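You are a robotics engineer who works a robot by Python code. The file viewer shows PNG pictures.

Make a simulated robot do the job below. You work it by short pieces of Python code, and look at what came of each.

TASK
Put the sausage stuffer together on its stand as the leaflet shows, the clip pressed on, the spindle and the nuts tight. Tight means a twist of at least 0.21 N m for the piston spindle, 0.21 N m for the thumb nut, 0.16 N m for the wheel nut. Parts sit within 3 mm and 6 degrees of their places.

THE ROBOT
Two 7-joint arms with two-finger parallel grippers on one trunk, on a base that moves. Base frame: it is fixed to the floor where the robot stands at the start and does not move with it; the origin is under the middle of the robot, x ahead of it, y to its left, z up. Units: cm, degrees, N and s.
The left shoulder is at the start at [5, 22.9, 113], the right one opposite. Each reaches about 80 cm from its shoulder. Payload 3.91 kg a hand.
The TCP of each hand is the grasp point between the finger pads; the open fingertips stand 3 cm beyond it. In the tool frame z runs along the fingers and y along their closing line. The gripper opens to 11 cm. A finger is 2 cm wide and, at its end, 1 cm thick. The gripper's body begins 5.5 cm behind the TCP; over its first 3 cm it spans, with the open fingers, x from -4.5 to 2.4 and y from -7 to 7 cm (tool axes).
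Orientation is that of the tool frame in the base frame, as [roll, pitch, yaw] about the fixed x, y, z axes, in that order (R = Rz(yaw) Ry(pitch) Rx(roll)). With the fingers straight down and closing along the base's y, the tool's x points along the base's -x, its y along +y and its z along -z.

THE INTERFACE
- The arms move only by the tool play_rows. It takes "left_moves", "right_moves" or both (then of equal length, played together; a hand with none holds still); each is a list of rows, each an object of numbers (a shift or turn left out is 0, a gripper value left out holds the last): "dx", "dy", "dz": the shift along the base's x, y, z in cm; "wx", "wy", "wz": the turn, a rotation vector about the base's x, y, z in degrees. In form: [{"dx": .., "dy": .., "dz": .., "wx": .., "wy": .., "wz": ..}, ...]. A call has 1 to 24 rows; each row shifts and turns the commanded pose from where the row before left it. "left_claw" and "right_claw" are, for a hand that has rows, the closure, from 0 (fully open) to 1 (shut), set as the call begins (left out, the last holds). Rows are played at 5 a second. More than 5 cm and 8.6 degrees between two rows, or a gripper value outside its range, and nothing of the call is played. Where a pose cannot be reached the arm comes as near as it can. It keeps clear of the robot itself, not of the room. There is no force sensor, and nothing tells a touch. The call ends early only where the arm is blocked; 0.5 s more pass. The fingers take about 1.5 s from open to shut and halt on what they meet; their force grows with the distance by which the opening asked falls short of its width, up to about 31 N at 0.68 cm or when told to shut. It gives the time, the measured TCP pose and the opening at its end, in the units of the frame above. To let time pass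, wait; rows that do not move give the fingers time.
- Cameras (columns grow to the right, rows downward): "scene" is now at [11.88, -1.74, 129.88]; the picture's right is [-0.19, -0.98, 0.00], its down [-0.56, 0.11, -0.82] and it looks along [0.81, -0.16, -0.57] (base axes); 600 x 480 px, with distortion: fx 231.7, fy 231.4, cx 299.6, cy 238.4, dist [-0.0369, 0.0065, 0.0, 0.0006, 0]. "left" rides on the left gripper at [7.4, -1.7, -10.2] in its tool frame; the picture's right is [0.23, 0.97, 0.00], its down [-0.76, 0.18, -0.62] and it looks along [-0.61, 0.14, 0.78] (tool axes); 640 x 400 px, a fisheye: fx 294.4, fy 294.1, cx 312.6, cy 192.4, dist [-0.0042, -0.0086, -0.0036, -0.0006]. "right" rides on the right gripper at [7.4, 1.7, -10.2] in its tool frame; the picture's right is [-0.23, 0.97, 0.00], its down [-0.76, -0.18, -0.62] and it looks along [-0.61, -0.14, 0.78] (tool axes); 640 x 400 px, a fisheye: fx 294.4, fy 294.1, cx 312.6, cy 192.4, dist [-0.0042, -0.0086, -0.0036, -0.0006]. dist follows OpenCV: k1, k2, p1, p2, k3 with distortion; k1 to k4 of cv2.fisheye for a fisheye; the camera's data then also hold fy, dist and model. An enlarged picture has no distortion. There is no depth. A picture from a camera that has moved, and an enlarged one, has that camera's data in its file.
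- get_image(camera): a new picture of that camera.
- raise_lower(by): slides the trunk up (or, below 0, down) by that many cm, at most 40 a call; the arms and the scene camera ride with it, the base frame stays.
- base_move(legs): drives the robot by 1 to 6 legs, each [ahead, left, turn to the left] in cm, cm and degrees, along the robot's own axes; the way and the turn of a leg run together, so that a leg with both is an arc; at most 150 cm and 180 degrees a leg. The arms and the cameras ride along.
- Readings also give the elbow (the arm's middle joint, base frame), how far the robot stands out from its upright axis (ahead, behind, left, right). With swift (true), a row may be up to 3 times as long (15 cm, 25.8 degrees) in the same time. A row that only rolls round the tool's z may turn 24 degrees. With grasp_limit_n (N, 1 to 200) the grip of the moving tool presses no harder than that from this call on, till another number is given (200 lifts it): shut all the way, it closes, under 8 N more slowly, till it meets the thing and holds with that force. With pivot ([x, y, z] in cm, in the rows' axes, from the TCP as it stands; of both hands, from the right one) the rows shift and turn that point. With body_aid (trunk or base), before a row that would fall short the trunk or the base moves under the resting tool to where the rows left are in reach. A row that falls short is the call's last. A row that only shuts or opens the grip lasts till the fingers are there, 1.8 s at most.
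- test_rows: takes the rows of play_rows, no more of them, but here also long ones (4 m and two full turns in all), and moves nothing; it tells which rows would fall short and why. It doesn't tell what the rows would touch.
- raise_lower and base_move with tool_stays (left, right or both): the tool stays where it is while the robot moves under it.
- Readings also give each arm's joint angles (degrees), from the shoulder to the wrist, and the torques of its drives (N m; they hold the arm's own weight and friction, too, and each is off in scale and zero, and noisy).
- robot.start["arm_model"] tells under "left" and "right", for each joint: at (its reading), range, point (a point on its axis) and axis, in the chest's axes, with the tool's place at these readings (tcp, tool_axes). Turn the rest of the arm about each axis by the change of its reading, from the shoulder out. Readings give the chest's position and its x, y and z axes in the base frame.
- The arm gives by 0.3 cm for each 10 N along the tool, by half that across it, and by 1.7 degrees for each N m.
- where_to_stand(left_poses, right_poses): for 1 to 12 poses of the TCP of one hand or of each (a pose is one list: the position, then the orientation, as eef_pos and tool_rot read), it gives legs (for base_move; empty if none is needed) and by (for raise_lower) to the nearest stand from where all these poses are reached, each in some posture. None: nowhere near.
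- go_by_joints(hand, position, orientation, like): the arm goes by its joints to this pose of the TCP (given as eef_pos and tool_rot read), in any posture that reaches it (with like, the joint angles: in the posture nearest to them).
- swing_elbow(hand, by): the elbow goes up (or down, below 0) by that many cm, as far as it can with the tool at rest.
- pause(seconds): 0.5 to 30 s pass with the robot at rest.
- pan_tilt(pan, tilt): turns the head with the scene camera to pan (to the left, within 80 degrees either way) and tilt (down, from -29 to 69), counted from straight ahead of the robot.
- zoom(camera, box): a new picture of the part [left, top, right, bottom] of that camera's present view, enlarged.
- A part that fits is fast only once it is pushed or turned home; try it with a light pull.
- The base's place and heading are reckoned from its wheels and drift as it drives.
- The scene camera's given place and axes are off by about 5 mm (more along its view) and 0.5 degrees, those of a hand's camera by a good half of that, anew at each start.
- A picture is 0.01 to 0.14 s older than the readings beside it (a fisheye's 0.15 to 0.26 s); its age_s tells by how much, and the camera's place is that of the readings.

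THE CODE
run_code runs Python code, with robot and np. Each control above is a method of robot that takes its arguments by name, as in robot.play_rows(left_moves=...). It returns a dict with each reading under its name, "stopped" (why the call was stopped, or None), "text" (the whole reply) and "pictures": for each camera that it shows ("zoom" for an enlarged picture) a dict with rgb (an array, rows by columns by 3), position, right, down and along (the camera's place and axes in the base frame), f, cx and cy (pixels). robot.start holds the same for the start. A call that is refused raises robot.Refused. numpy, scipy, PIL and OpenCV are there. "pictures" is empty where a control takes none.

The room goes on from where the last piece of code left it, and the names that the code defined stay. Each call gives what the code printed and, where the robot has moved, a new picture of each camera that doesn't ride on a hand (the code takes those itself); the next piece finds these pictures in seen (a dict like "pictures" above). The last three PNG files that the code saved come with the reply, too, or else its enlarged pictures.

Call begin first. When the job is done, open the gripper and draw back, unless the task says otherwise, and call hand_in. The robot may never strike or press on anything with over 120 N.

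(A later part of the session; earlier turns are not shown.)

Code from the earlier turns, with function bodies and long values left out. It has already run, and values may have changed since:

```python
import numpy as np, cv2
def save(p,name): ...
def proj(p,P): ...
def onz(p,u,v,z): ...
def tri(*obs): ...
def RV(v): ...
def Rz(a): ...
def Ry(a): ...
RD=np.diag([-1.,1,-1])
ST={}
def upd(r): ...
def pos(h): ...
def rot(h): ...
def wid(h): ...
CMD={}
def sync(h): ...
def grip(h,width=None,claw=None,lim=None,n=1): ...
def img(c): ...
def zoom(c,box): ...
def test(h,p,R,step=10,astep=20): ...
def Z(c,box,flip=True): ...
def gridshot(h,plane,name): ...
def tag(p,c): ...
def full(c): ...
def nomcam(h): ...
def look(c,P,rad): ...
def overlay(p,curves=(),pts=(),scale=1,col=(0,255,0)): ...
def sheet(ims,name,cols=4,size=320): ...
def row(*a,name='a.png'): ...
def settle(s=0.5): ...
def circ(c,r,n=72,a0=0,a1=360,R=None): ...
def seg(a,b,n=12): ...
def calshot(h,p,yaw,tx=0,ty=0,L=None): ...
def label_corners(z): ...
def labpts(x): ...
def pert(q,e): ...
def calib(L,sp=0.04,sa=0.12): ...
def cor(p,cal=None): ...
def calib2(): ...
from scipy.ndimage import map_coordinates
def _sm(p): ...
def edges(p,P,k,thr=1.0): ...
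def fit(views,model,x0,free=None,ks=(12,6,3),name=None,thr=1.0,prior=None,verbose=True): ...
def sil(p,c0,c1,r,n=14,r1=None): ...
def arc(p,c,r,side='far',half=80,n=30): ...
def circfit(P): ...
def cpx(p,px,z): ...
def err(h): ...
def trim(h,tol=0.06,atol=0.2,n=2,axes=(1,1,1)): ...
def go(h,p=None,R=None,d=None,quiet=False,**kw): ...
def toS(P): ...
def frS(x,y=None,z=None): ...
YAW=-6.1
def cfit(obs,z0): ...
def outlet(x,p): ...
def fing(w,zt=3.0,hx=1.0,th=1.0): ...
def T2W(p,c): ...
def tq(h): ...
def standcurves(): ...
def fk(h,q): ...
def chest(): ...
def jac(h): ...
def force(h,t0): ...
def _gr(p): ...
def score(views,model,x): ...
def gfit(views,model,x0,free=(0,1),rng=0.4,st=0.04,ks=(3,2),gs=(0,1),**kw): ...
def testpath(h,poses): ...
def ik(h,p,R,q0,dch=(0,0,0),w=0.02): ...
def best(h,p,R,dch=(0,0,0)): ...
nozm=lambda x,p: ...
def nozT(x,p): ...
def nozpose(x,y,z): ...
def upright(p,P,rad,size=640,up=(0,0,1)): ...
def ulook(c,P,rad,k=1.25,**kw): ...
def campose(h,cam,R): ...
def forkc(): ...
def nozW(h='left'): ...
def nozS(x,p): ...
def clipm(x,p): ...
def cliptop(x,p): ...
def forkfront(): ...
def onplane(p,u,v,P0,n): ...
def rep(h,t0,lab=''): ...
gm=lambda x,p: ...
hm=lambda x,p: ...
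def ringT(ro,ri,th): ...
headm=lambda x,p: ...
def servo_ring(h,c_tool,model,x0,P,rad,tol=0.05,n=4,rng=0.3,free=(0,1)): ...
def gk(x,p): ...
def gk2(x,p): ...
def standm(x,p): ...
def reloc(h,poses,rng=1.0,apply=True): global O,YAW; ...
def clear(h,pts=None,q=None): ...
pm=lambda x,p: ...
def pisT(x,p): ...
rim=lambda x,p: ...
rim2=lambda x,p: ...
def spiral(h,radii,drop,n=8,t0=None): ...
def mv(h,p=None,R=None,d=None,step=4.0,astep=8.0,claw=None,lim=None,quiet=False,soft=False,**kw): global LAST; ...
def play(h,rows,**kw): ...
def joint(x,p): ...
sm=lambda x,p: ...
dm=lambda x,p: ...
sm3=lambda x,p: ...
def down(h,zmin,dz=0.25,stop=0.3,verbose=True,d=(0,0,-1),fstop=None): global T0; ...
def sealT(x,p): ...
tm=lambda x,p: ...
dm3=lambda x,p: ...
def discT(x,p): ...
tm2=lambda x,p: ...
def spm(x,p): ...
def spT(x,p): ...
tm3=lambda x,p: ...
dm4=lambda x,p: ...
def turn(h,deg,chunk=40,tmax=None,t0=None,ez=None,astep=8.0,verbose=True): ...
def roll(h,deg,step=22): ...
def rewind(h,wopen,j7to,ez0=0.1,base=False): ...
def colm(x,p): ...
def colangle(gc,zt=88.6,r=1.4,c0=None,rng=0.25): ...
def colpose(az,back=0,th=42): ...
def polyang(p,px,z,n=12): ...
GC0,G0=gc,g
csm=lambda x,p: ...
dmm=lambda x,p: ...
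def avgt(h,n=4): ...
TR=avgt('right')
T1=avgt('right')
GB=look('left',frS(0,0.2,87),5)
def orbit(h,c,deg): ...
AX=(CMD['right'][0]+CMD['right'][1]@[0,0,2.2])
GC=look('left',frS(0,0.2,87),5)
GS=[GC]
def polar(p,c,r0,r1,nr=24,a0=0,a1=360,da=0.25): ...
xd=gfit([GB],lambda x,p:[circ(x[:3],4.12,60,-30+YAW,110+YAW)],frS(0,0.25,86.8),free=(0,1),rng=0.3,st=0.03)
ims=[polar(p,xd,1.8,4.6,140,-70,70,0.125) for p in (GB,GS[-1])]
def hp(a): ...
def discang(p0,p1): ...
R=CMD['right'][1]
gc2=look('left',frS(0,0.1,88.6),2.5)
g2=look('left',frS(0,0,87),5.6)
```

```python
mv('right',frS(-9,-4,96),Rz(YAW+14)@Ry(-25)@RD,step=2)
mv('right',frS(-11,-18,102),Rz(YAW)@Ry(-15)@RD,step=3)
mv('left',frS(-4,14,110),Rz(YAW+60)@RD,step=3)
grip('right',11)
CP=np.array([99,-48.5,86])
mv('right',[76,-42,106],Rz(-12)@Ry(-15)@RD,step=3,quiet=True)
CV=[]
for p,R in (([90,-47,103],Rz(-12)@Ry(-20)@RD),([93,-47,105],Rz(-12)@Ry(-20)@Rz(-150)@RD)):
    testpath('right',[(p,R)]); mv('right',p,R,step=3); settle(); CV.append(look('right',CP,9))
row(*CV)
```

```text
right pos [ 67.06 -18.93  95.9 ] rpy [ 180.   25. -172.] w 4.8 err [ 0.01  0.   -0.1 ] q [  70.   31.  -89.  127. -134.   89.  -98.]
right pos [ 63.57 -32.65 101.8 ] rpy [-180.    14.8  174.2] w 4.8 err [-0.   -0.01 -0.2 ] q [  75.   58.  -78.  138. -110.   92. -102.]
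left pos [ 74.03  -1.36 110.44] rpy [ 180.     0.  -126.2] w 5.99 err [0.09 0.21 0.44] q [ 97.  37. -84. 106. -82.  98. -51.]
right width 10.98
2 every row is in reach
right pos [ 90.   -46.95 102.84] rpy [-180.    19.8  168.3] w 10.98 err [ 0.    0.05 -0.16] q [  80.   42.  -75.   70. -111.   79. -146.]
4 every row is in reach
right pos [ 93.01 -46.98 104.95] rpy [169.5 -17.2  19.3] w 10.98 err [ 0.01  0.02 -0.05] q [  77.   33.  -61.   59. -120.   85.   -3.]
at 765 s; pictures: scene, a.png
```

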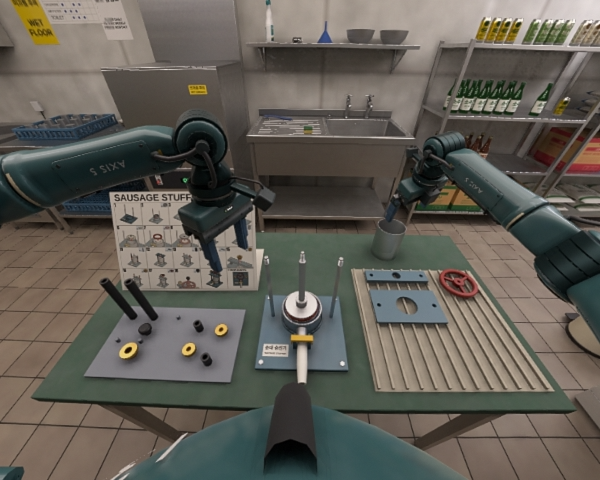

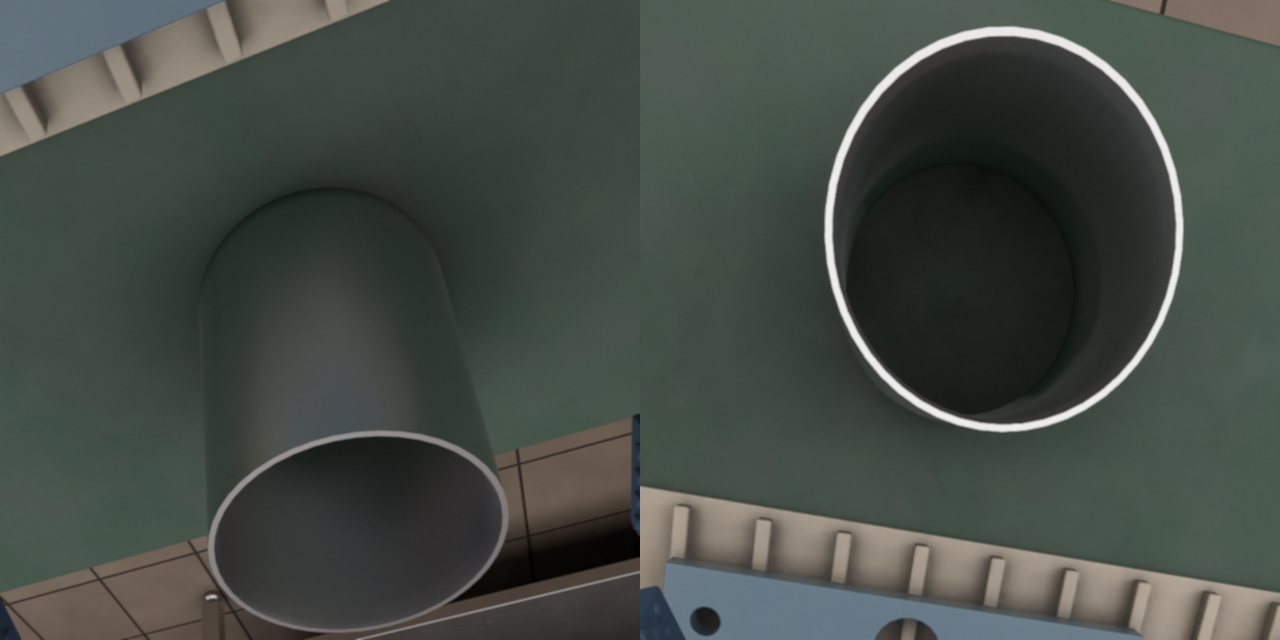

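```python
a,b=CV
x0=cfit([(a,[(209,548),(508,512),(380,431),(340,632)]),(b,[(825,230),(1183,225),(1003,27),(1003,432)])],91.5); print(x0)
cym=lambda x,p:[circ(x[:3],x[3],60),circ(x[:3],x[4],60)]
xc=fit(CV,cym,np.r_[x0,x0[3]-0.2],ks=(3,2))
xb=fit([a],lambda y,p:[arc(p,[xc[0],xc[1],y[0]],xc[3],'near',60)],[80.1],ks=(8,3))
xb2=fit([b],lambda y,p:[arc(p,[xc[0],xc[1],80.1],y[0],'far',80)],[4.45],ks=(5,3))
row(*[overlay(p,cym(xc,p)+[circ([xc[0],xc[1],xb[0]],xc[3])]) for p in CV]); print(toS(xc[:3]))
```

```text
[100.85 -48.65  92.1    4.67]
fit [100.869 -48.645  92.065   4.689   4.479] inliers 161/240 med 0.25
fit [80.148] inliers 27/30 med 0.39
fit [4.414] inliers 25/30 med 0.50
[ 27.79 -29.95  92.07]
at 765 s; pictures: a.png
```

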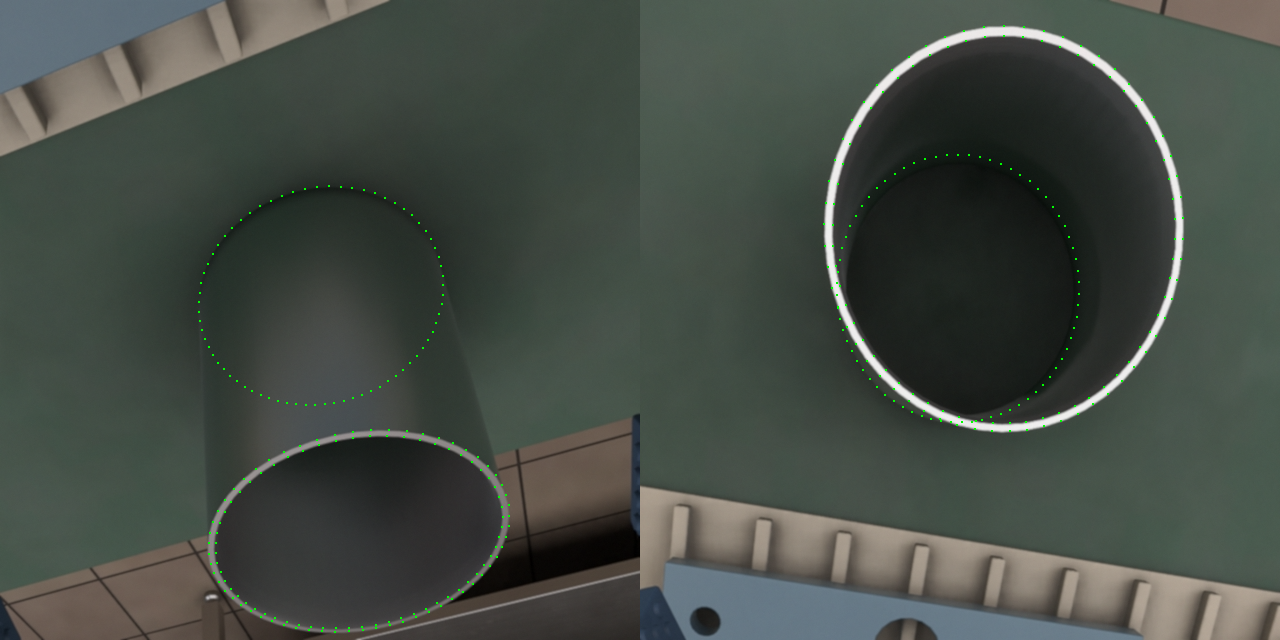

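```python
CG=np.array([100.87,-48.65,89.3])
def slant(G,az,th=45,g=2.0,back=0,up=0):
    R=Rz(az)@Ry(-th)@Rz(up)@RD; return np.array(G,float)-(g+back)*R[:,2],R
mv('right',[90,-47,103],Rz(-12)@Ry(-20)@RD,step=3,quiet=True)
t=testpath('right',[slant(CG,-12,back=10),slant(CG,-12),slant(CG+[0,0,10],-12),slant([92,-40,116],-10),slant(frS(0,0,116),YAW),slant(frS(0,0,94),YAW)])
for G in (frS(0,0,116),frS(0,0,94)):
    q,e,m,el=ik('right',*slant(G,YAW),np.array([84,12,-119,107,-148,78,-64.])); print(q.round(0),round(e,2),round(m),el.round(0))
```

```text
9 every row is in reach
[ 123.   18. -104.  116. -108.   81.  -78.] 0.0 28 [ 58. -43. 138.]
[  93.   12. -118.  113. -143.   80.  -62.] 0.0 21 [ 63. -41. 123.]
at 769 s; pictures: scene
```

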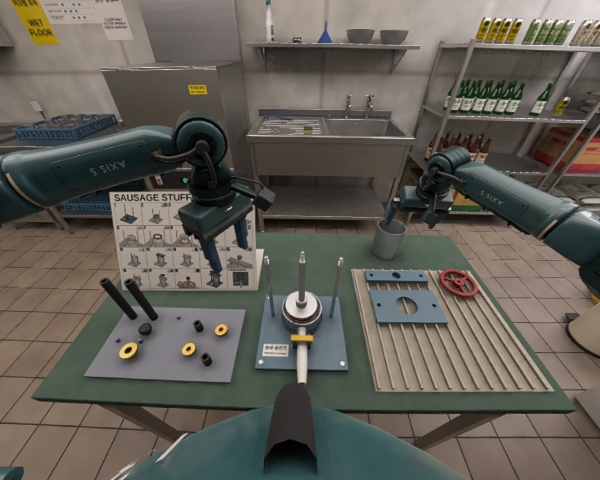

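```python
mv('right',*slant(CG,-12,back=11),step=2.5)
go('right',*slant(CG,-12,back=7),step=1.5); settle()
b=look('right',CG+[-2,0,0],8)
cy2=lambda x,p:[circ(x[:3],4.69,60),circ(x[:3],4.48,60)]+sil(p,x[:3]-[0,0,1],x[:3]-[0,0,8],4.69)
x=gfit([b],cy2,xc[:3],free=(0,1,2),rng=0.4,st=0.04,ks=(4,3,2)); print(x-xc[:3])
row(overlay(b,cy2(x,b)))
```

```text
right pos [ 91.88 -46.87  98.32] rpy [-180.    44.9  168.1] w 10.98 err [ 0.   -0.13 -0.17] q [  70.   48.  -79.   84. -138.   54. -125.]
right [ 94.56 -47.39  95.73] err [-0.09 -0.06  0.07] [ 0.01 -0.31  0.07] w 10.98 q [  69.   43.  -80.   73. -138.   48. -128.]
fit [100.711 -48.715  92.005] inliers 85/148 med 0.24
[-0.16 -0.07 -0.06]
at 773 s; pictures: scene, a.png
```

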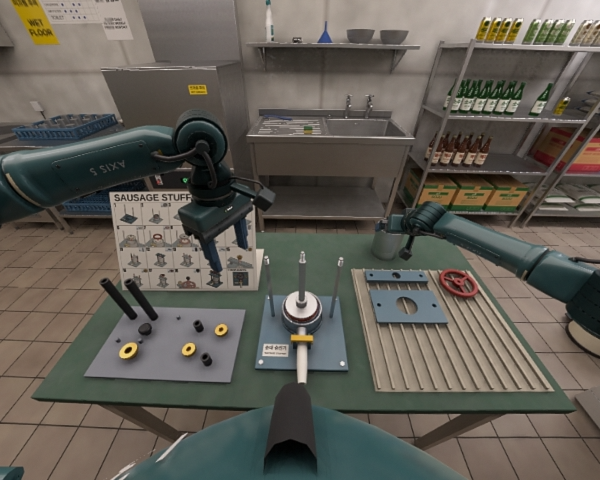

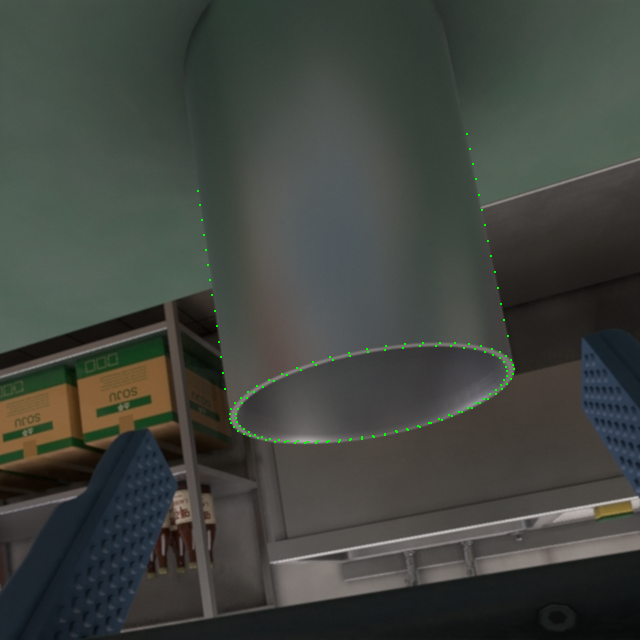

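```python
CG=np.array([100.8,-48.68,89.3])
go('right',*slant(CG,-12),step=1.0); settle()
b=look('right',CG+[-2,0,0],8)
cy3=lambda x,p:[arc(p,x[:3],4.69,'near',70,40)]+sil(p,x[:3]-[0,0,5],x[:3]-[0,0,10],4.69)
x=gfit([b],cy3,[100.8,-48.68,92.05],free=(0,1),rng=0.3,st=0.04,ks=(4,3,2)); print((x-[0,0,2.75]-b['Ph'])@b['Rh'])
TR=avgt('right',2)
grip('right',claw=1,lim=200); rep('right',TR); PG=(pos('right'),rot('right'))
mv('right',d=[0,0,1],step=0.3,quiet=True); rep('right',TR)
mv('right',d=[0,0,3],step=1); rep('right',TR); settle()
b2=look('right',CG+[-2,0,4],8)
row(overlay(b,cy3(x,b)),b2)
```

```text
right [ 99.26 -48.42  90.89] err [-0.16 -0.03  0.18] [0.04 0.2  0.1 ] w 10.98 q [  68.   30.  -80.   47. -131.   37. -140.]
fit [100.784 -48.749  92.05 ] inliers 44/68 med 0.64
[ 0.04 -0.03  2.22]
right width 9.31
 z 90.90 e [-0.16 -0.04  0.19] w [-0.07  0.01  0.13] F [ 0.9 -1.  -0.3] wid 9.31
 z 91.75 e [-0.05 -0.05  0.04] w [0.04 0.2  0.1 ] F [  3.2  -0.2 -12. ] wid 9.31
right pos [ 99.15 -48.32  94.69] rpy [180.   44.8 168.1] w 9.31 err [-0.27  0.07 -0.02] q [  71.   34.  -80.   54. -130.   42. -139.]
 z 94.69 e [-0.27  0.07 -0.02] w [0.04 0.2  0.1 ] F [  2.6   0.1 -12.2] wid 9.31
at 783 s; pictures: scene, a.png
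```

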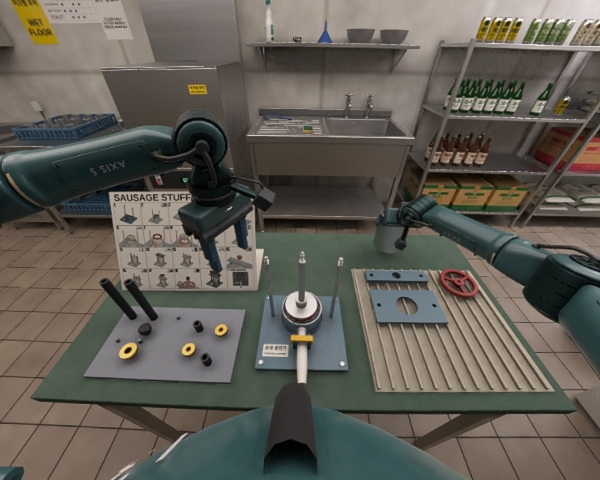

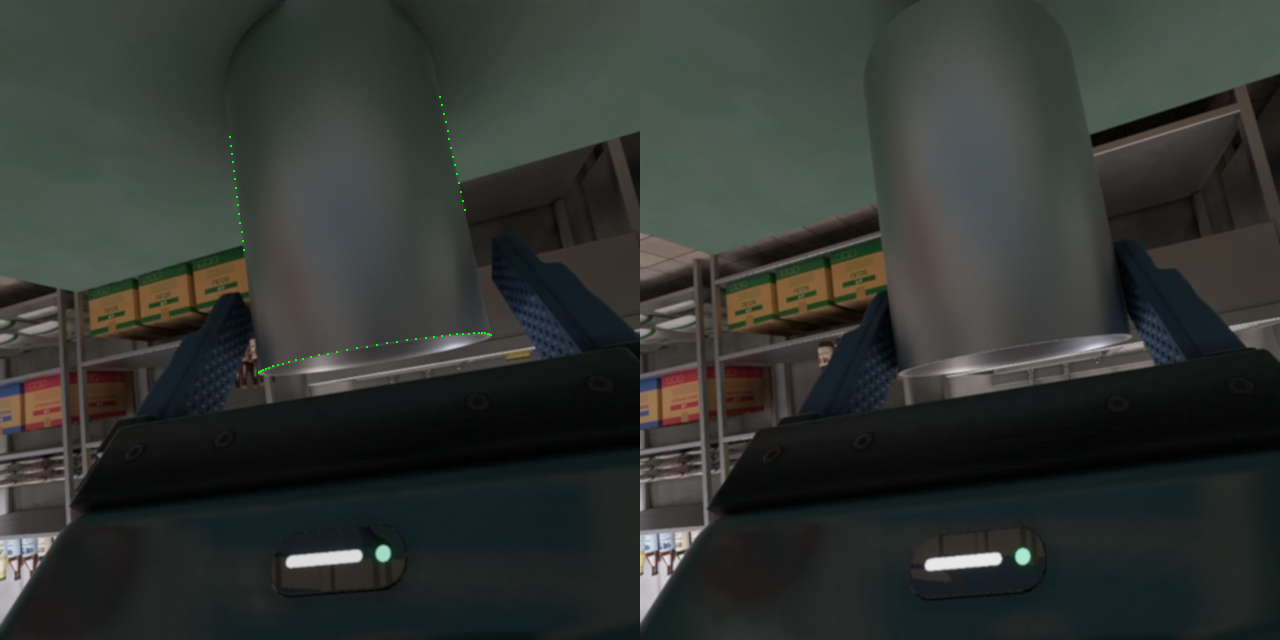

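```python
cT=PG[1].T@(np.array([100.8,-48.7,92.05])-PG[0]); uT=PG[1].T@np.array([0,0,1.]); print(cT,uT)
mv('left',frS(-4,27,110),Rz(YAW+90)@RD,step=3)
def align(a,b):
    v=np.cross(a,b); return RV(np.degrees(np.arcsin(np.linalg.norm(v)))*v/(np.linalg.norm(v)+1e-12))
RCy=Rz(YAW)@Ry(-45)@RD; RCy=align(RCy@uT,np.array([0,0,1.]))@RCy
def cylpose(x,y,zb): return frS(x,y,zb+11.95)-RCy@cT
mv('right',slant(CG+[-3,0,12],-12)[0],step=2.5,quiet=True)
mv('right',slant([88,-42,116.5],-10)[0],RCy,step=2.5)
go('right',cylpose(0,0.2,107),RCy,step=2.5); settle()
b=look('right',frS(0,0,109),9)
row(b,ulook('scene',frS(0,0,108),14))
```

```text
[-1.92  0.05  0.29] [-0.71 -0.   -0.71]
left pos [ 75.37  11.32 110.47] rpy [179.8   0.4 -96.2] w 5.99 err [ 0.05 -0.04  0.47] q [100.  57. -87. 108. -82.  99. -39.]
right pos [ 86.48 -41.57 118.14] rpy [-179.5   45.3  174.3] w 9.31 err [-0.13  0.18  0.23] q [  91.   52.  -73.  101. -120.   78. -132.]
right [ 74.87 -15.56 117.73] err [-0.02  0.04 -0.07] [ 0.21 -0.02 -0.05] w 9.31 q [ 102.   19.  -82.  116. -120.  101.  -87.]
at 794 s; pictures: scene, a.png
```

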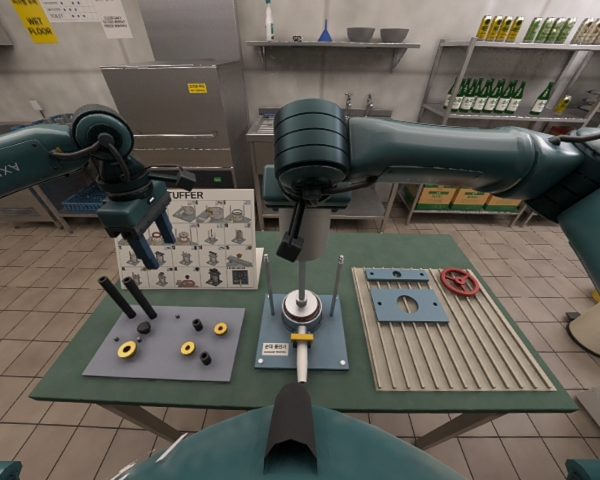

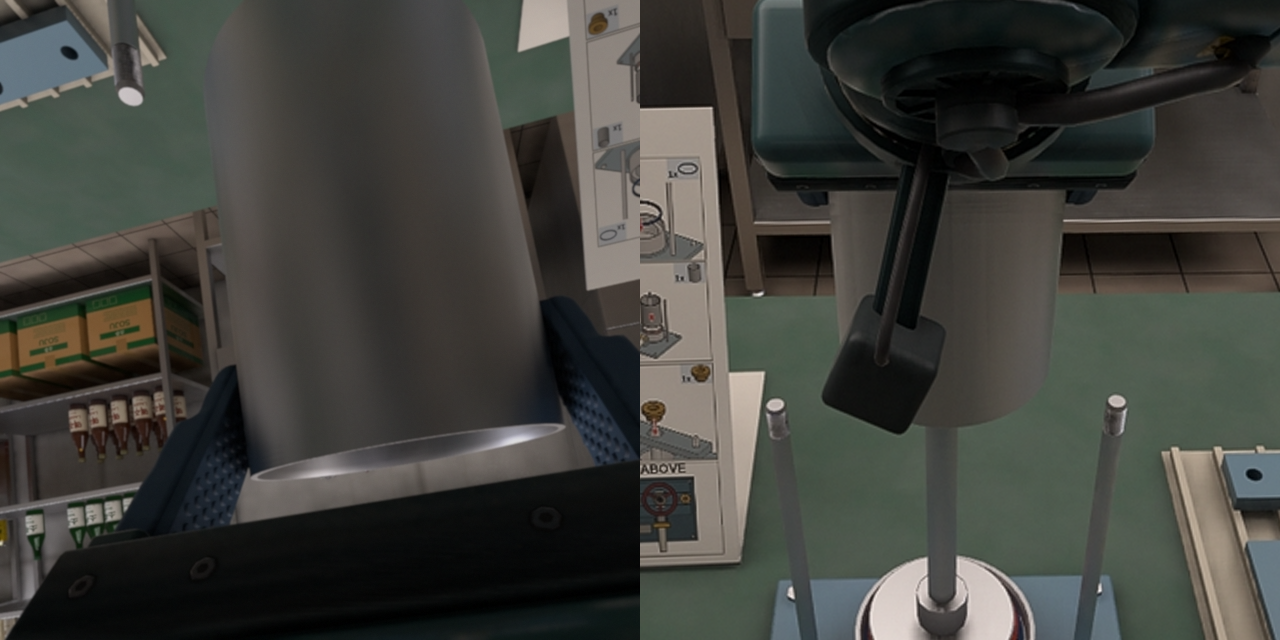

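```python
TR=avgt('right',2)
mv('right',cylpose(0,0.2,97),step=1.5); rep('right',TR)
go('right',cylpose(0,0.2,88.3),step=1.2); rep('right',TR)
Rob=Rz(YAW+80)@Ry(18)@RD
pl=campose('left',frS(2.5,0.5,123),Rob); print(toS(pl),toS(pl+3*Rob[:,2]))
t=testpath('left',[(pl+[0,8,0],Rob),(pl,Rob)])
mv('left',pl+[1,8,0],Rob,step=3,quiet=True); mv('left',pl,Rob,step=2); settle()
a=look('left',frS(0,0.2,92),7.5)
row(a,ulook('scene',frS(0,0,100),18))
```

```text
right pos [ 74.93 -15.48 107.79] rpy [179.7  45.  173.7] w 9.31 err [ 0.04  0.12 -0.01] q [  93.   19.  -93.  119. -133.   95.  -80.]
 z 107.79 e [ 0.04  0.12 -0.01] w [ 0.28 -0.03  0.02] F [ 3.5  0.8 -2.6] wid 9.31
right [ 74.93 -15.51  98.95] err [ 0.04  0.09 -0.15] [ 0.1   0.29 -0.09] w 9.31 q [  85.   18. -102.  116. -144.   90.  -75.]
 z 98.95 e [ 0.04  0.09 -0.15] w [ 0.1   0.29 -0.09] F [ 8.2  1.5 -4.5] wid 9.31
[  1.5    4.62 111.01] [  1.34   3.71 108.16]
3 every row is in reach
left pos [ 78.4  -11.58 111.39] rpy [ 179.7  -17.8 -106.2] w 5.99 err [-0.01 -0.1   0.38] q [ 95.  25. -82.  86. -75.  86. -38.]
at 804 s; pictures: scene, a.png
```

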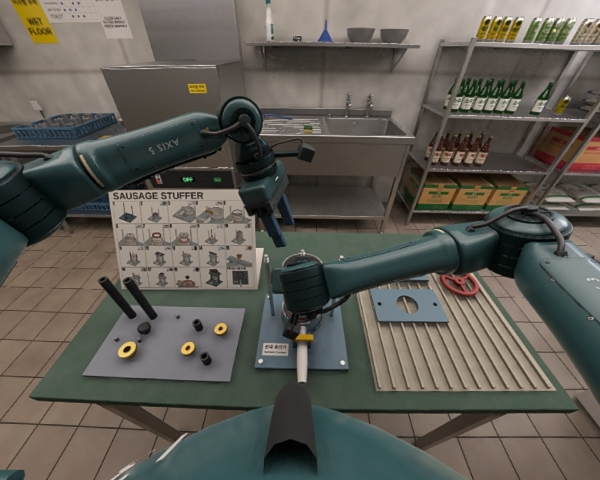

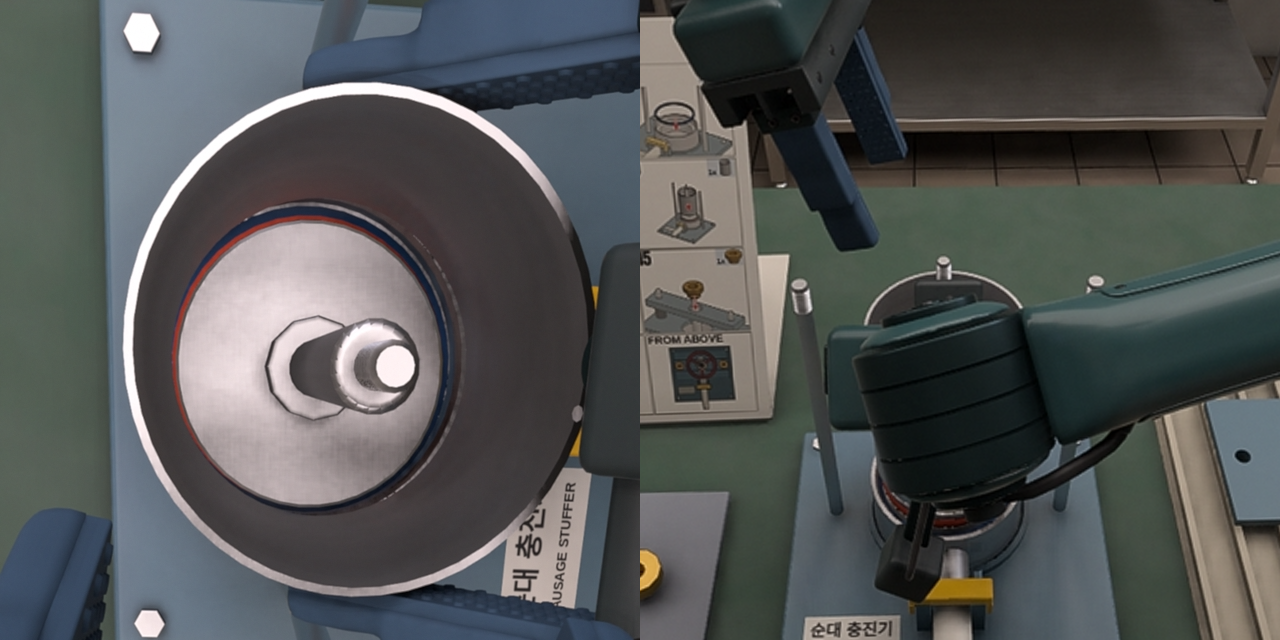

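```python
def meas_cyl(a,zb):
    d=gfit([a],lambda x,p:[circ(x[:3],4.12,60)],frS(0.05,0.25,86.8),free=(0,1),rng=0.4,st=0.04,verbose=False)
    t=gfit([a],lambda x,p:[circ(x[:3],4.69,60),circ(x[:3],4.48,60)],frS(0,0.2,zb+11.95),free=(0,1,2),rng=0.4,st=0.04,ks=(4,3,2),verbose=False)
    return d,t
d,t=meas_cyl(a,88.15)
x0=cpx(a,[(172,360),(312,201),(415,245),(463,358),(420,470),(320,515),(240,218)],t[2]-11.8); print(x0)
bt=fit([a],lambda x,p:[circ(x[:3],x[3],60)],x0,free=(0,1,3),ks=(3,2))
print('disc',toS(d),'top',toS(t),'bottom',toS(bt[:3]))
xr=gfit([g2],rim2,frS(0,0.15,85.7),free=(0,1),rng=0.3,st=0.03); xd=gfit([g2],lambda x,p:[arc(p,x[:3],4.12,'near',150,60)],frS(0,0.15,86.75),free=(0,1),rng=0.3,st=0.03); print('disc rel head',toS(xd)-toS(xr))
row(overlay(a,[circ(d,4.12),circ(t,4.69),circ(bt[:3],bt[3])],scale=1.4))
```

```text
[ 76.42 -15.59  88.49   4.37]
fit [ 76.421 -15.596  88.494   4.344] inliers 30/60 med 0.27
disc [ 0.05  0.46 86.8 ] top [ -0.04   0.26 100.29] bottom [-0.04  0.31 88.49]
fit [ 76.389 -15.628  85.7  ] inliers 50/90 med 0.36
fit [ 76.49  -15.433  86.75 ] inliers 45/60 med 0.36
disc rel head [0.08 0.2  1.05]
at 804 s; pictures: a.png
```

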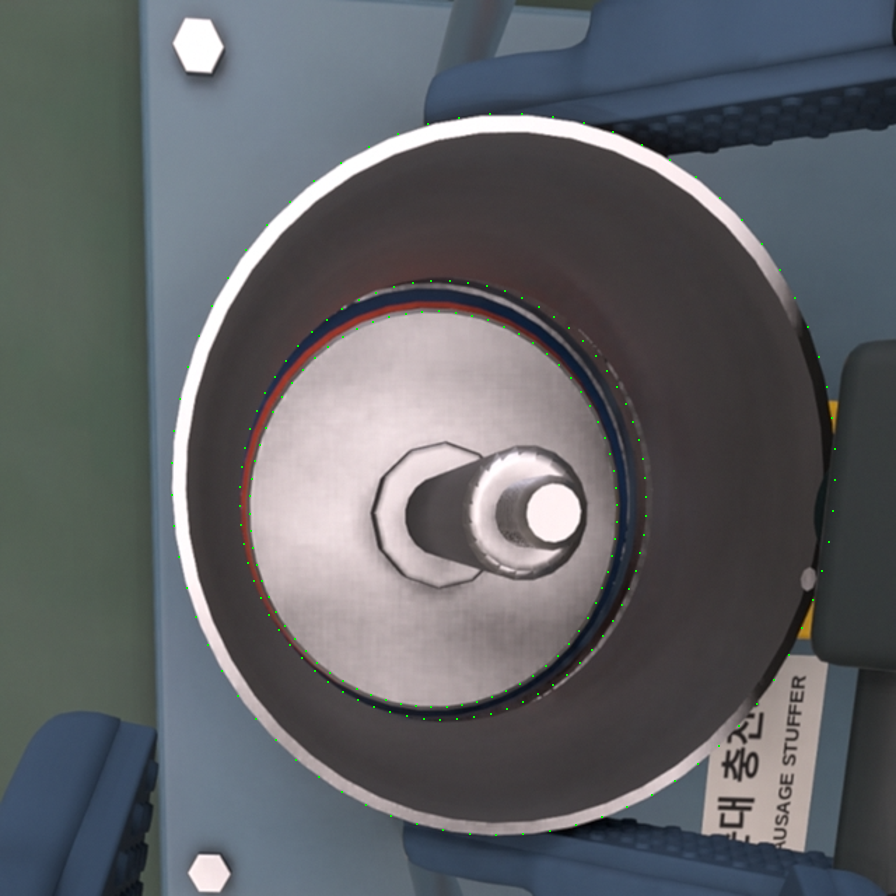

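```python
mv('right',d=Rz(YAW)@[0.07,0.06,0]+[0,0,-1.0],step=0.5)
zseat=cylpose(0,0,84.8)[2]; print('expected',zseat)
down('right',zseat-0.7,dz=0.2,stop=0.3,fstop=9); settle()
a=look('left',frS(0,0.2,92),7); d,t=meas_cyl(a,pos('right')[2]-zseat+84.8); print('disc',toS(d),'top',toS(t))
row(a)
```

```text
right pos [ 74.96 -15.53  97.98] rpy [179.9  44.7 173.9] w 9.31 err [-0.    0.02 -0.12] q [  84.   17. -103.  115. -146.   90.  -74.]
expected 95.59999999999995
z 97.82 e [-0.05  0.22 -0.08] w [0.17 0.28 0.08] F [-0. -0. -0.]
z 97.58 e [-0.1  -0.   -0.12] w [ 0.17  0.28 -0.02] F [ 0.  -0.2 -0.3]
z 97.43 e [-0.04  0.02 -0.07] w [ 0.17  0.28 -0.02] F [-0.1 -0.1  1.2]
z 97.21 e [-0.1   0.02 -0.09] w [0.23 0.18 0.05] F [-0.  -0.1  0.8]
z 96.97 e [-0.11 -0.12 -0.13] w [0.23 0.18 0.05] F [1.2 0.2 0.7]
z 96.80 e [ 0.05  0.1  -0.1 ] w [0.22 0.08 0.05] F [0.8 0.4 0.3]
z 96.47 e [-0.06  0.09 -0.23] w [0.16 0.18 0.08] F [ 0.7 -0.3 -0.2]
z 96.30 e [-0.1  -0.03 -0.2 ] w [0.15 0.08 0.08] F [1.3 0.8 0.5]
z 96.20 e [-0.11 -0.01 -0.1 ] w [ 0.21 -0.02  0.05] F [4.  0.3 1.9]
z 96.16 e [-0.11 -0.02  0.06] w [ 0.33 -0.24  0.09] F [1.8 0.4 7.6]
z 96.15 e [-0.14 -0.02  0.25] w [ 0.25 -0.33 -0.08] F [ 2.4 -2.2 11.8]
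z 95.70 e [-0.14  0.14  0.  ] w [-0.12  0.21 -0.1 ] F [ 0.5 -1.8 -0.6]
z 95.68 e [-0.16  0.15  0.18] w [-0.07  0.01 -0.13] F [ 1.  -2.7  5.2]
z 95.67 e [-0.18  0.15  0.37] w [-0.    0.    0.04] F [-0.2 -4.2 11.7]
disc [ 0.09  0.34 86.8 ] top [-0.01  0.24 96.87]
at 812 s; pictures: scene, a.png
```

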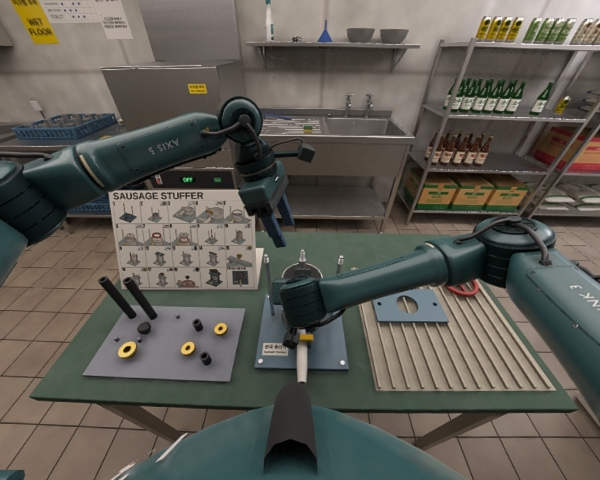

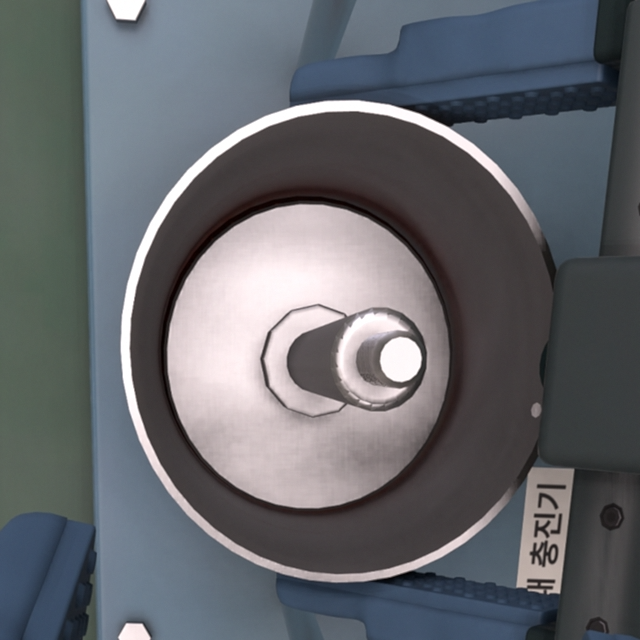

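```python
mv('right',d=[0,0,0.15],quiet=True)
grip('right',10.5); settle()
mv('right',d=Rz(YAW)@[-3,0,1],step=0.8,quiet=True); mv('right',d=Rz(YAW)@[-6,0,2],step=1.5); settle()
a=look('left',frS(0,0.2,92),7); d,t=meas_cyl(a,84.85); print('disc',toS(d),'top',toS(t))
b=ulook('right',frS(0,0,90),9)
row(a,b)
mv('right',frS(-11,-6,101),Rz(YAW)@Ry(-20)@RD,step=2,quiet=True)
mv('right',frS(-10,-26,106),Rz(YAW)@RD,step=3)
```

```text
right width 10.54
right pos [ 65.93 -14.39  98.28] rpy [-179.9   45.   174. ] w 10.54 err [-0.08  0.2  -0.17] q [  90.    9. -113.  128. -142.   98.  -54.]
disc [ 0.08  0.31 86.8 ] top [ 0.01  0.21 96.89]
right pos [ 63.45 -40.91 106.09] rpy [179.8  -0.3 173.9] w 10.54 err [-0.26 -0.21  0.09] q [ 102.   69.  -98.  125.  -84.   90. -124.]
at 821 s; pictures: scene, a.png
```

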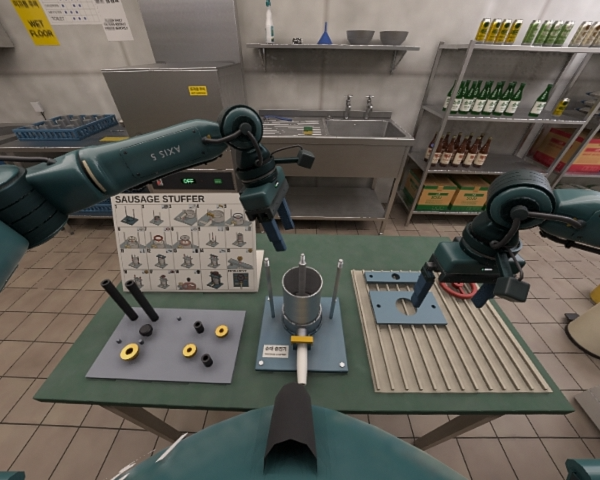

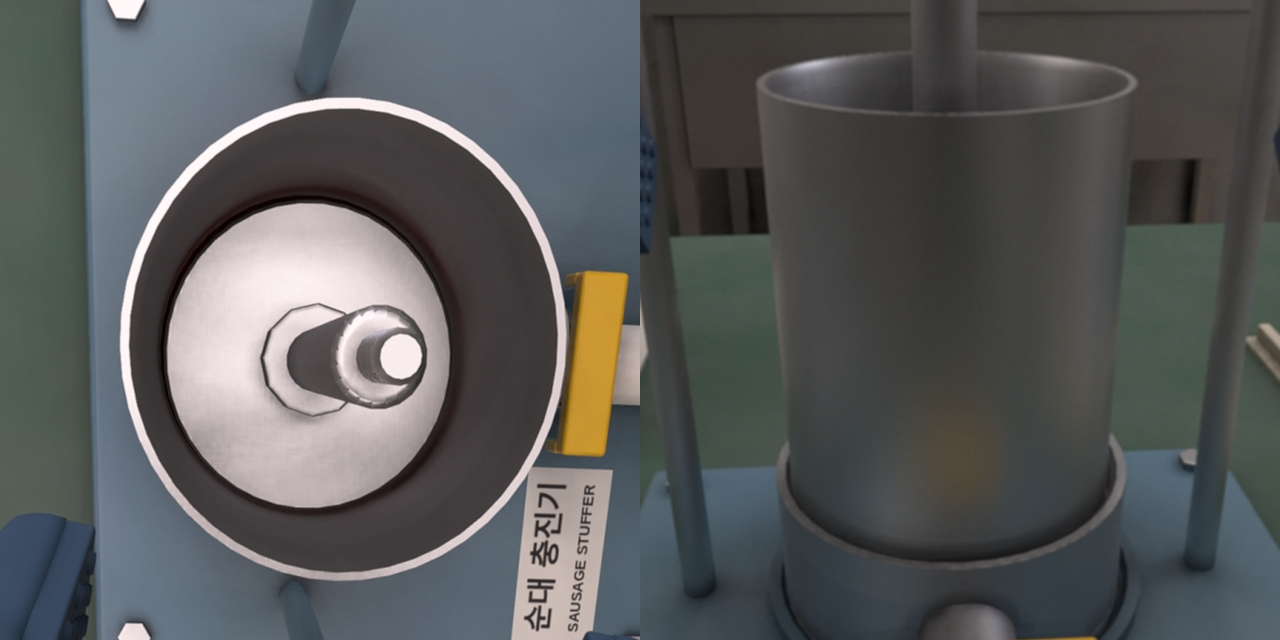

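```python
mv('left',frS(-3,4,114),Rz(YAW+60)@RD,step=3,quiet=True)
r=upd(robot.raise_lower(by=5)); sync('left'); sync('right'); print(ST['chest position'])
TV=[]
for yaw,p in ((0,(-4,0,114)),(90,(0,-3,115)),(180,(4,0,114))):
    go('left',frS(*p),Rz(YAW+yaw)@RD,step=3); settle()
    TV.append([look('left',P,2.0) for P in (frS(0,8.1,103.3),frS(0,0.2,105),frS(0,-7.9,103.3))])
sheet([v for V in TV for v in V],'a.png',cols=3,size=320)
```

```text
[30.05, -10.23, 126.52]
left [ 72.41 -15.58 113.95] err [-0.04 -0.09 -0.05] [-0.3   0.03 -0.29] w 5.99 q [  96.   12.  -86.   92.  -84.   95. -101.]
left [ 76.21 -18.7  115.04] err [0.1  0.2  0.04] [0.22 0.18 0.01] w 5.99 q [ 99.   5. -89.  76. -82.  94. -19.]
left [ 80.45 -16.19 114.01] err [0.05 0.15 0.01] [-0.    0.    0.11] w 5.99 q [100.   7. -93.  70. -80.  92.  63.]
at 836 s; pictures: scene, a.png
```

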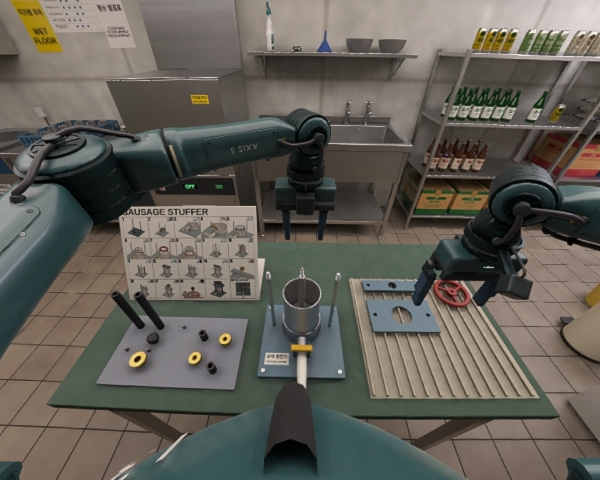

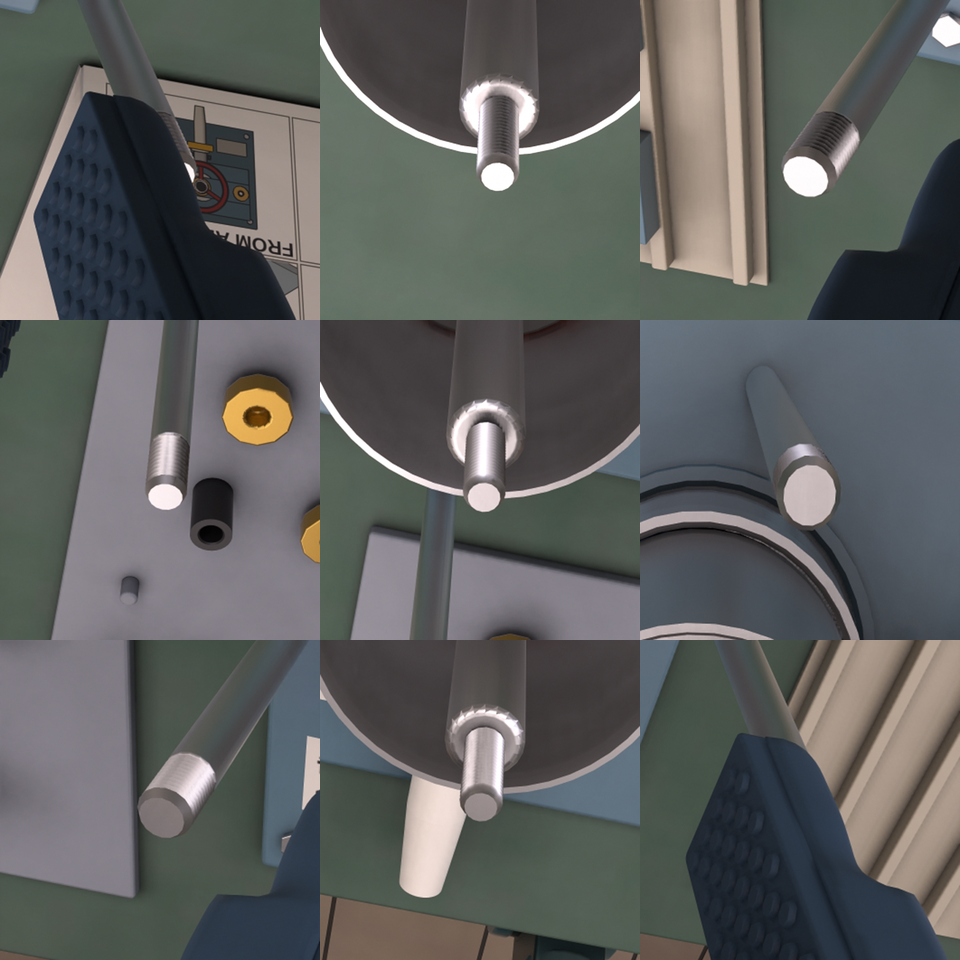

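```python
def cpix(i,j,u,v): return (TV[i][j],(u-320*j)*2+0.5,(v-320*i)*2+0.5)
RLt,e=tri(cpix(1,0,166,496),cpix(2,0,164,818)); print('L',toS(RLt),e)
RRt,e=tri(cpix(0,2,805,176),cpix(1,2,809,494)); print('R',toS(RRt),e)
SPt,e=tri(cpix(0,1,497,177),cpix(1,1,484,497),cpix(2,1,481,806)); print('S',toS(SPt),e)
o1=cpix(1,0,166,496); o2=cpix(1,1,484,497); o3=cpix(1,2,809,494)
for zr in (103.3,103.6): print(toS(onz(*o1,zr)),toS(onz(*o2,zr+1.6)),toS(onz(*o3,zr)))
print(fit([TV[1][2]],lambda x,p:[circ(x[:3],x[3],24)],np.r_[onz(*o3,RRt[2]),0.4],free=(0,1,3),ks=(6,3)))
mv('left',frS(-2,20,114),Rz(YAW+120)@RD,step=4,quiet=True)
S1=frS(-1.5,47.4,96.5); S2=frS(-1.5,41.2,96.5)
SV=[]
for yaw in (120,20):
    mv('left',frS(-3,43,106),Rz(YAW+yaw)@RD,step=4); settle(); SV.append(look('left',(S1+S2)/2,5.5))
row(*SV)
```

```text
L [ -0.     8.13 103.79] [0.02, 0.02]
R [ -0.    -7.89 103.74] [0.01, 0.01]
S [  0.09   0.37 105.27] [0.02, 0.02, 0.02]
[ -0.07   8.57 103.3 ] [  0.03   0.56 104.9 ] [ -0.05  -7.86 103.3 ]
[ -0.04   8.31 103.6 ] [  0.06   0.4  105.2 ] [ -0.02  -7.89 103.6 ]
fit [ 75.566 -23.753 103.742   0.398] inliers 18/24 med 0.14
[ 75.57 -23.75 103.74   0.4 ]
left pos [ 78.35  27.15 106.2 ] rpy [-179.8    0.   -65.9] w 5.99 err [ 0.33 -0.01  0.2 ] q [ 91.  72. -95.  96. -90.  86. -37.]
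left pos [ 78.25  27.13 106.17] rpy [-180.     0.1 -166. ] w 5.99 err [ 0.23 -0.03  0.17] q [  89.   72.  -92.   96.  -91.   86. -137.]
at 845 s; pictures: scene, a.png
```

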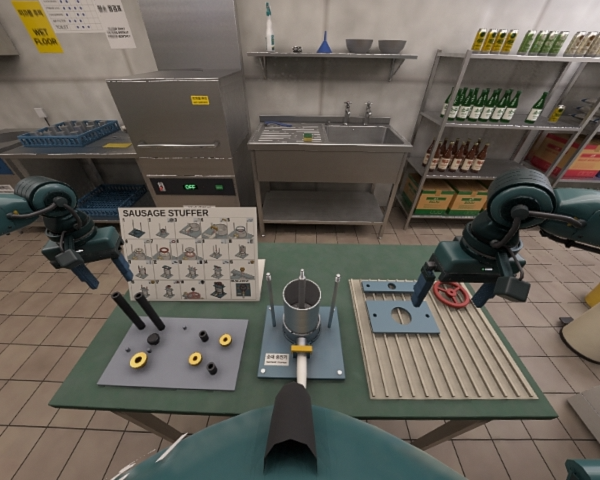

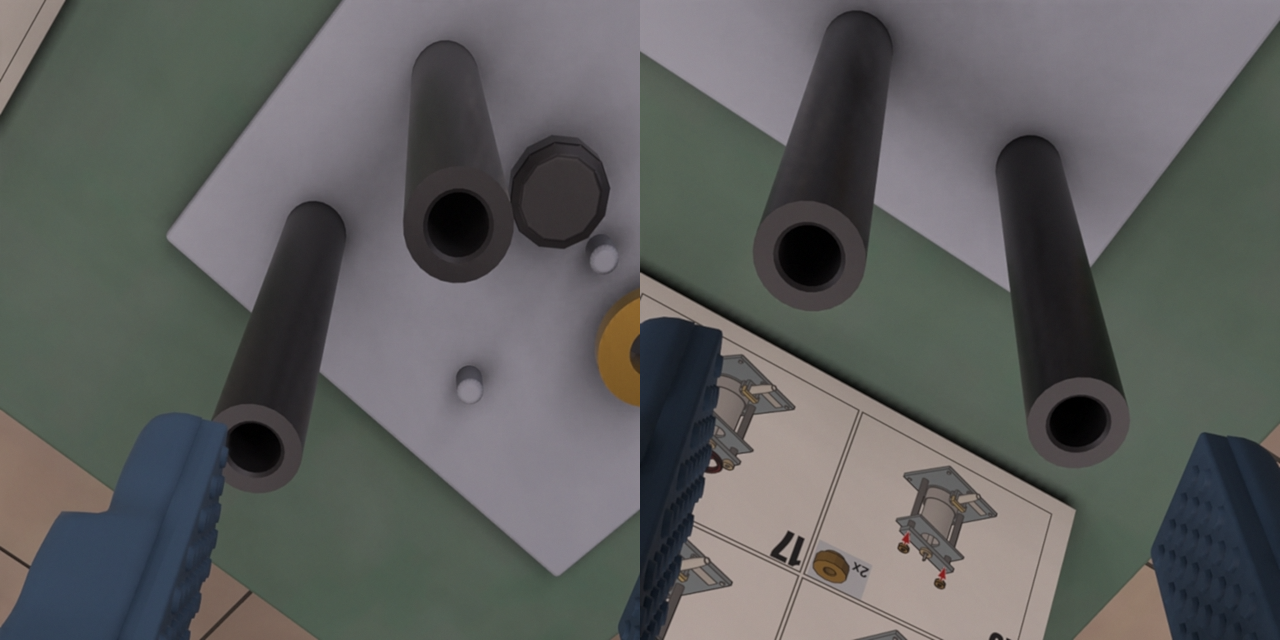

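```python
O=frS(0,0.12,0)
a,b=SV
x2=cfit([(a,[(404,225),(513,225),(458,283),(458,168)]),(b,[(753,255),(866,255),(809,201),(809,311)])],96.5); print(x2,toS(x2[:3]))
x1=cfit([(a,[(305,448),(259,492),(258,404),(225,480)]),(b,[(1028,422),(1129,422),(1079,378),(1079,468)])],96.5); print(x1,toS(x1[:3]))
slm=lambda x,p:[circ(x[:3],x[3],40),circ(x[:3],x[4],30)]
y=fit([b],slm,np.r_[x2,0.63],free=(0,1,3,4),ks=(4,2))
for x in (x1,x2): print(fit([b],lambda y,p:[arc(p,[x[0],x[1],y[0]],1.0,'near',60)],[80.9],ks=(8,3),verbose=False))
SL2=x2[:3].copy(); SL1=x1[:3].copy()
RL=Rz(YAW+90)@RD
grip('left',4)
go('left',SL2+[0,0,4.2],RL,step=2)
slm3=lambda x,p:[circ(x[:3],1.0,40),circ(x[:3],y[4],30)]+sil(p,x[:3]-[0,0,2],x[:3]-[0,0,13],1.0)
g,x=servo_ring('left',[0,0,4.2],slm3,SL2,SL2-[0,0,3],4,tol=0.06,n=3,rng=0.4,free=(0,1))
row(overlay(g,slm3(x,g)))
```

```text
[79.4  25.04 96.44  0.99] [-1.4  40.91 96.44]
[80.04 30.96 96.45  0.99] [-1.4  46.87 96.45]
fit [79.402 25.025 96.445  0.996  0.634] inliers 56/70 med 0.06
[80.96]
[80.93]
left width 3.97
left [ 79.41  25.21 100.74] err [0.01 0.17 0.1 ] [ 0.38 -0.24 -0.19] w 3.97 q [ 81.  67. -93.  93. -95.  79. -64.]
target [-1.41 41.08 96.44] off [-0.05 -0.01] z 100.74 w [ 0.38 -0.24 -0.19]
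at 849 s; pictures: scene, a.png
```

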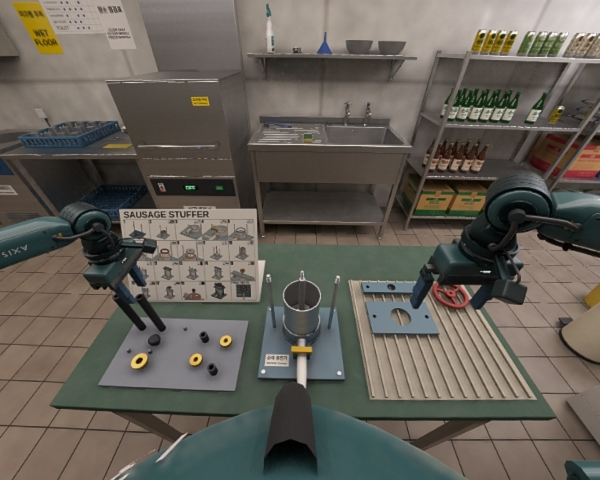

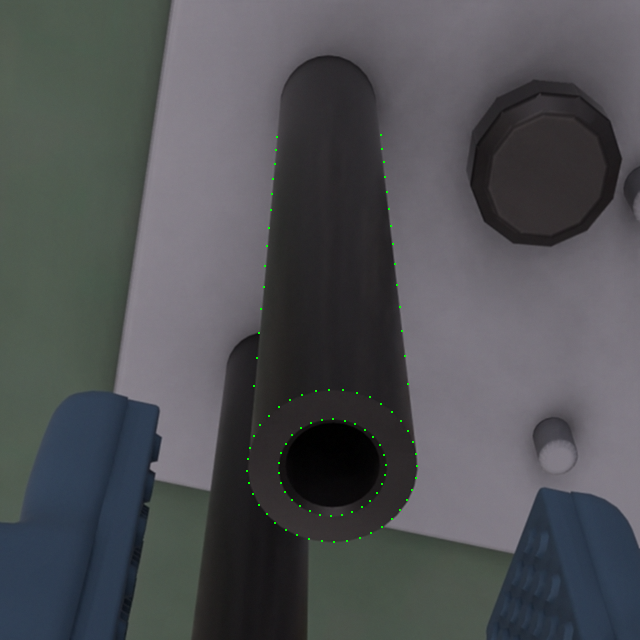

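```python
def sleeveT(x,p):
    c=np.array([x[0],x[1],x[2]+15.5]); t=np.array([x[3],x[4],x[2]]); u=(t-c)/np.linalg.norm(t-c); W=lambda q:T2W(p,q)
    return sil(p,W(c+u*0.3),W(c+u*11),1.0,24)+[W(circ(c,1.0,20,-70,70)),W(circ(t,0.634,24)),W(circ(t,1.0,12,140,220))]
def grab_sleeve(P):
    mv('left',d=[0,0,P[2]+1.7-pos('left')[2]],step=0.7)
    grip('left',claw=1,lim=28)
    mv('left',d=[0,0,1.5],step=0.4,quiet=True); mv('left',d=[0,0,3],step=1,quiet=True); settle()
    g=look('left',pos('left')-[0,0,6],4.5)
    return gfit([g],sleeveT,[0,0,1.7,0,0],free=(0,1,2,3,4),gs=(0,2),rng=0.3,st=0.03,ks=(6,3,2),name='a.png',prior=[3,3,3,3,3])
xsl=grab_sleeve(SL2)
```

```text
left pos [79.33 25.15 98.07] rpy [-179.8    0.4  -96.3] w 3.97 err [-0.07  0.11  0.02] q [ 77.  67. -91.  92. -96.  77. -65.]
left width 1.88
fit [ 0.136  0.013  1.683 -0.03   0.046] inliers 83/104 med 0.19
at 854 s; pictures: scene, a.png
```

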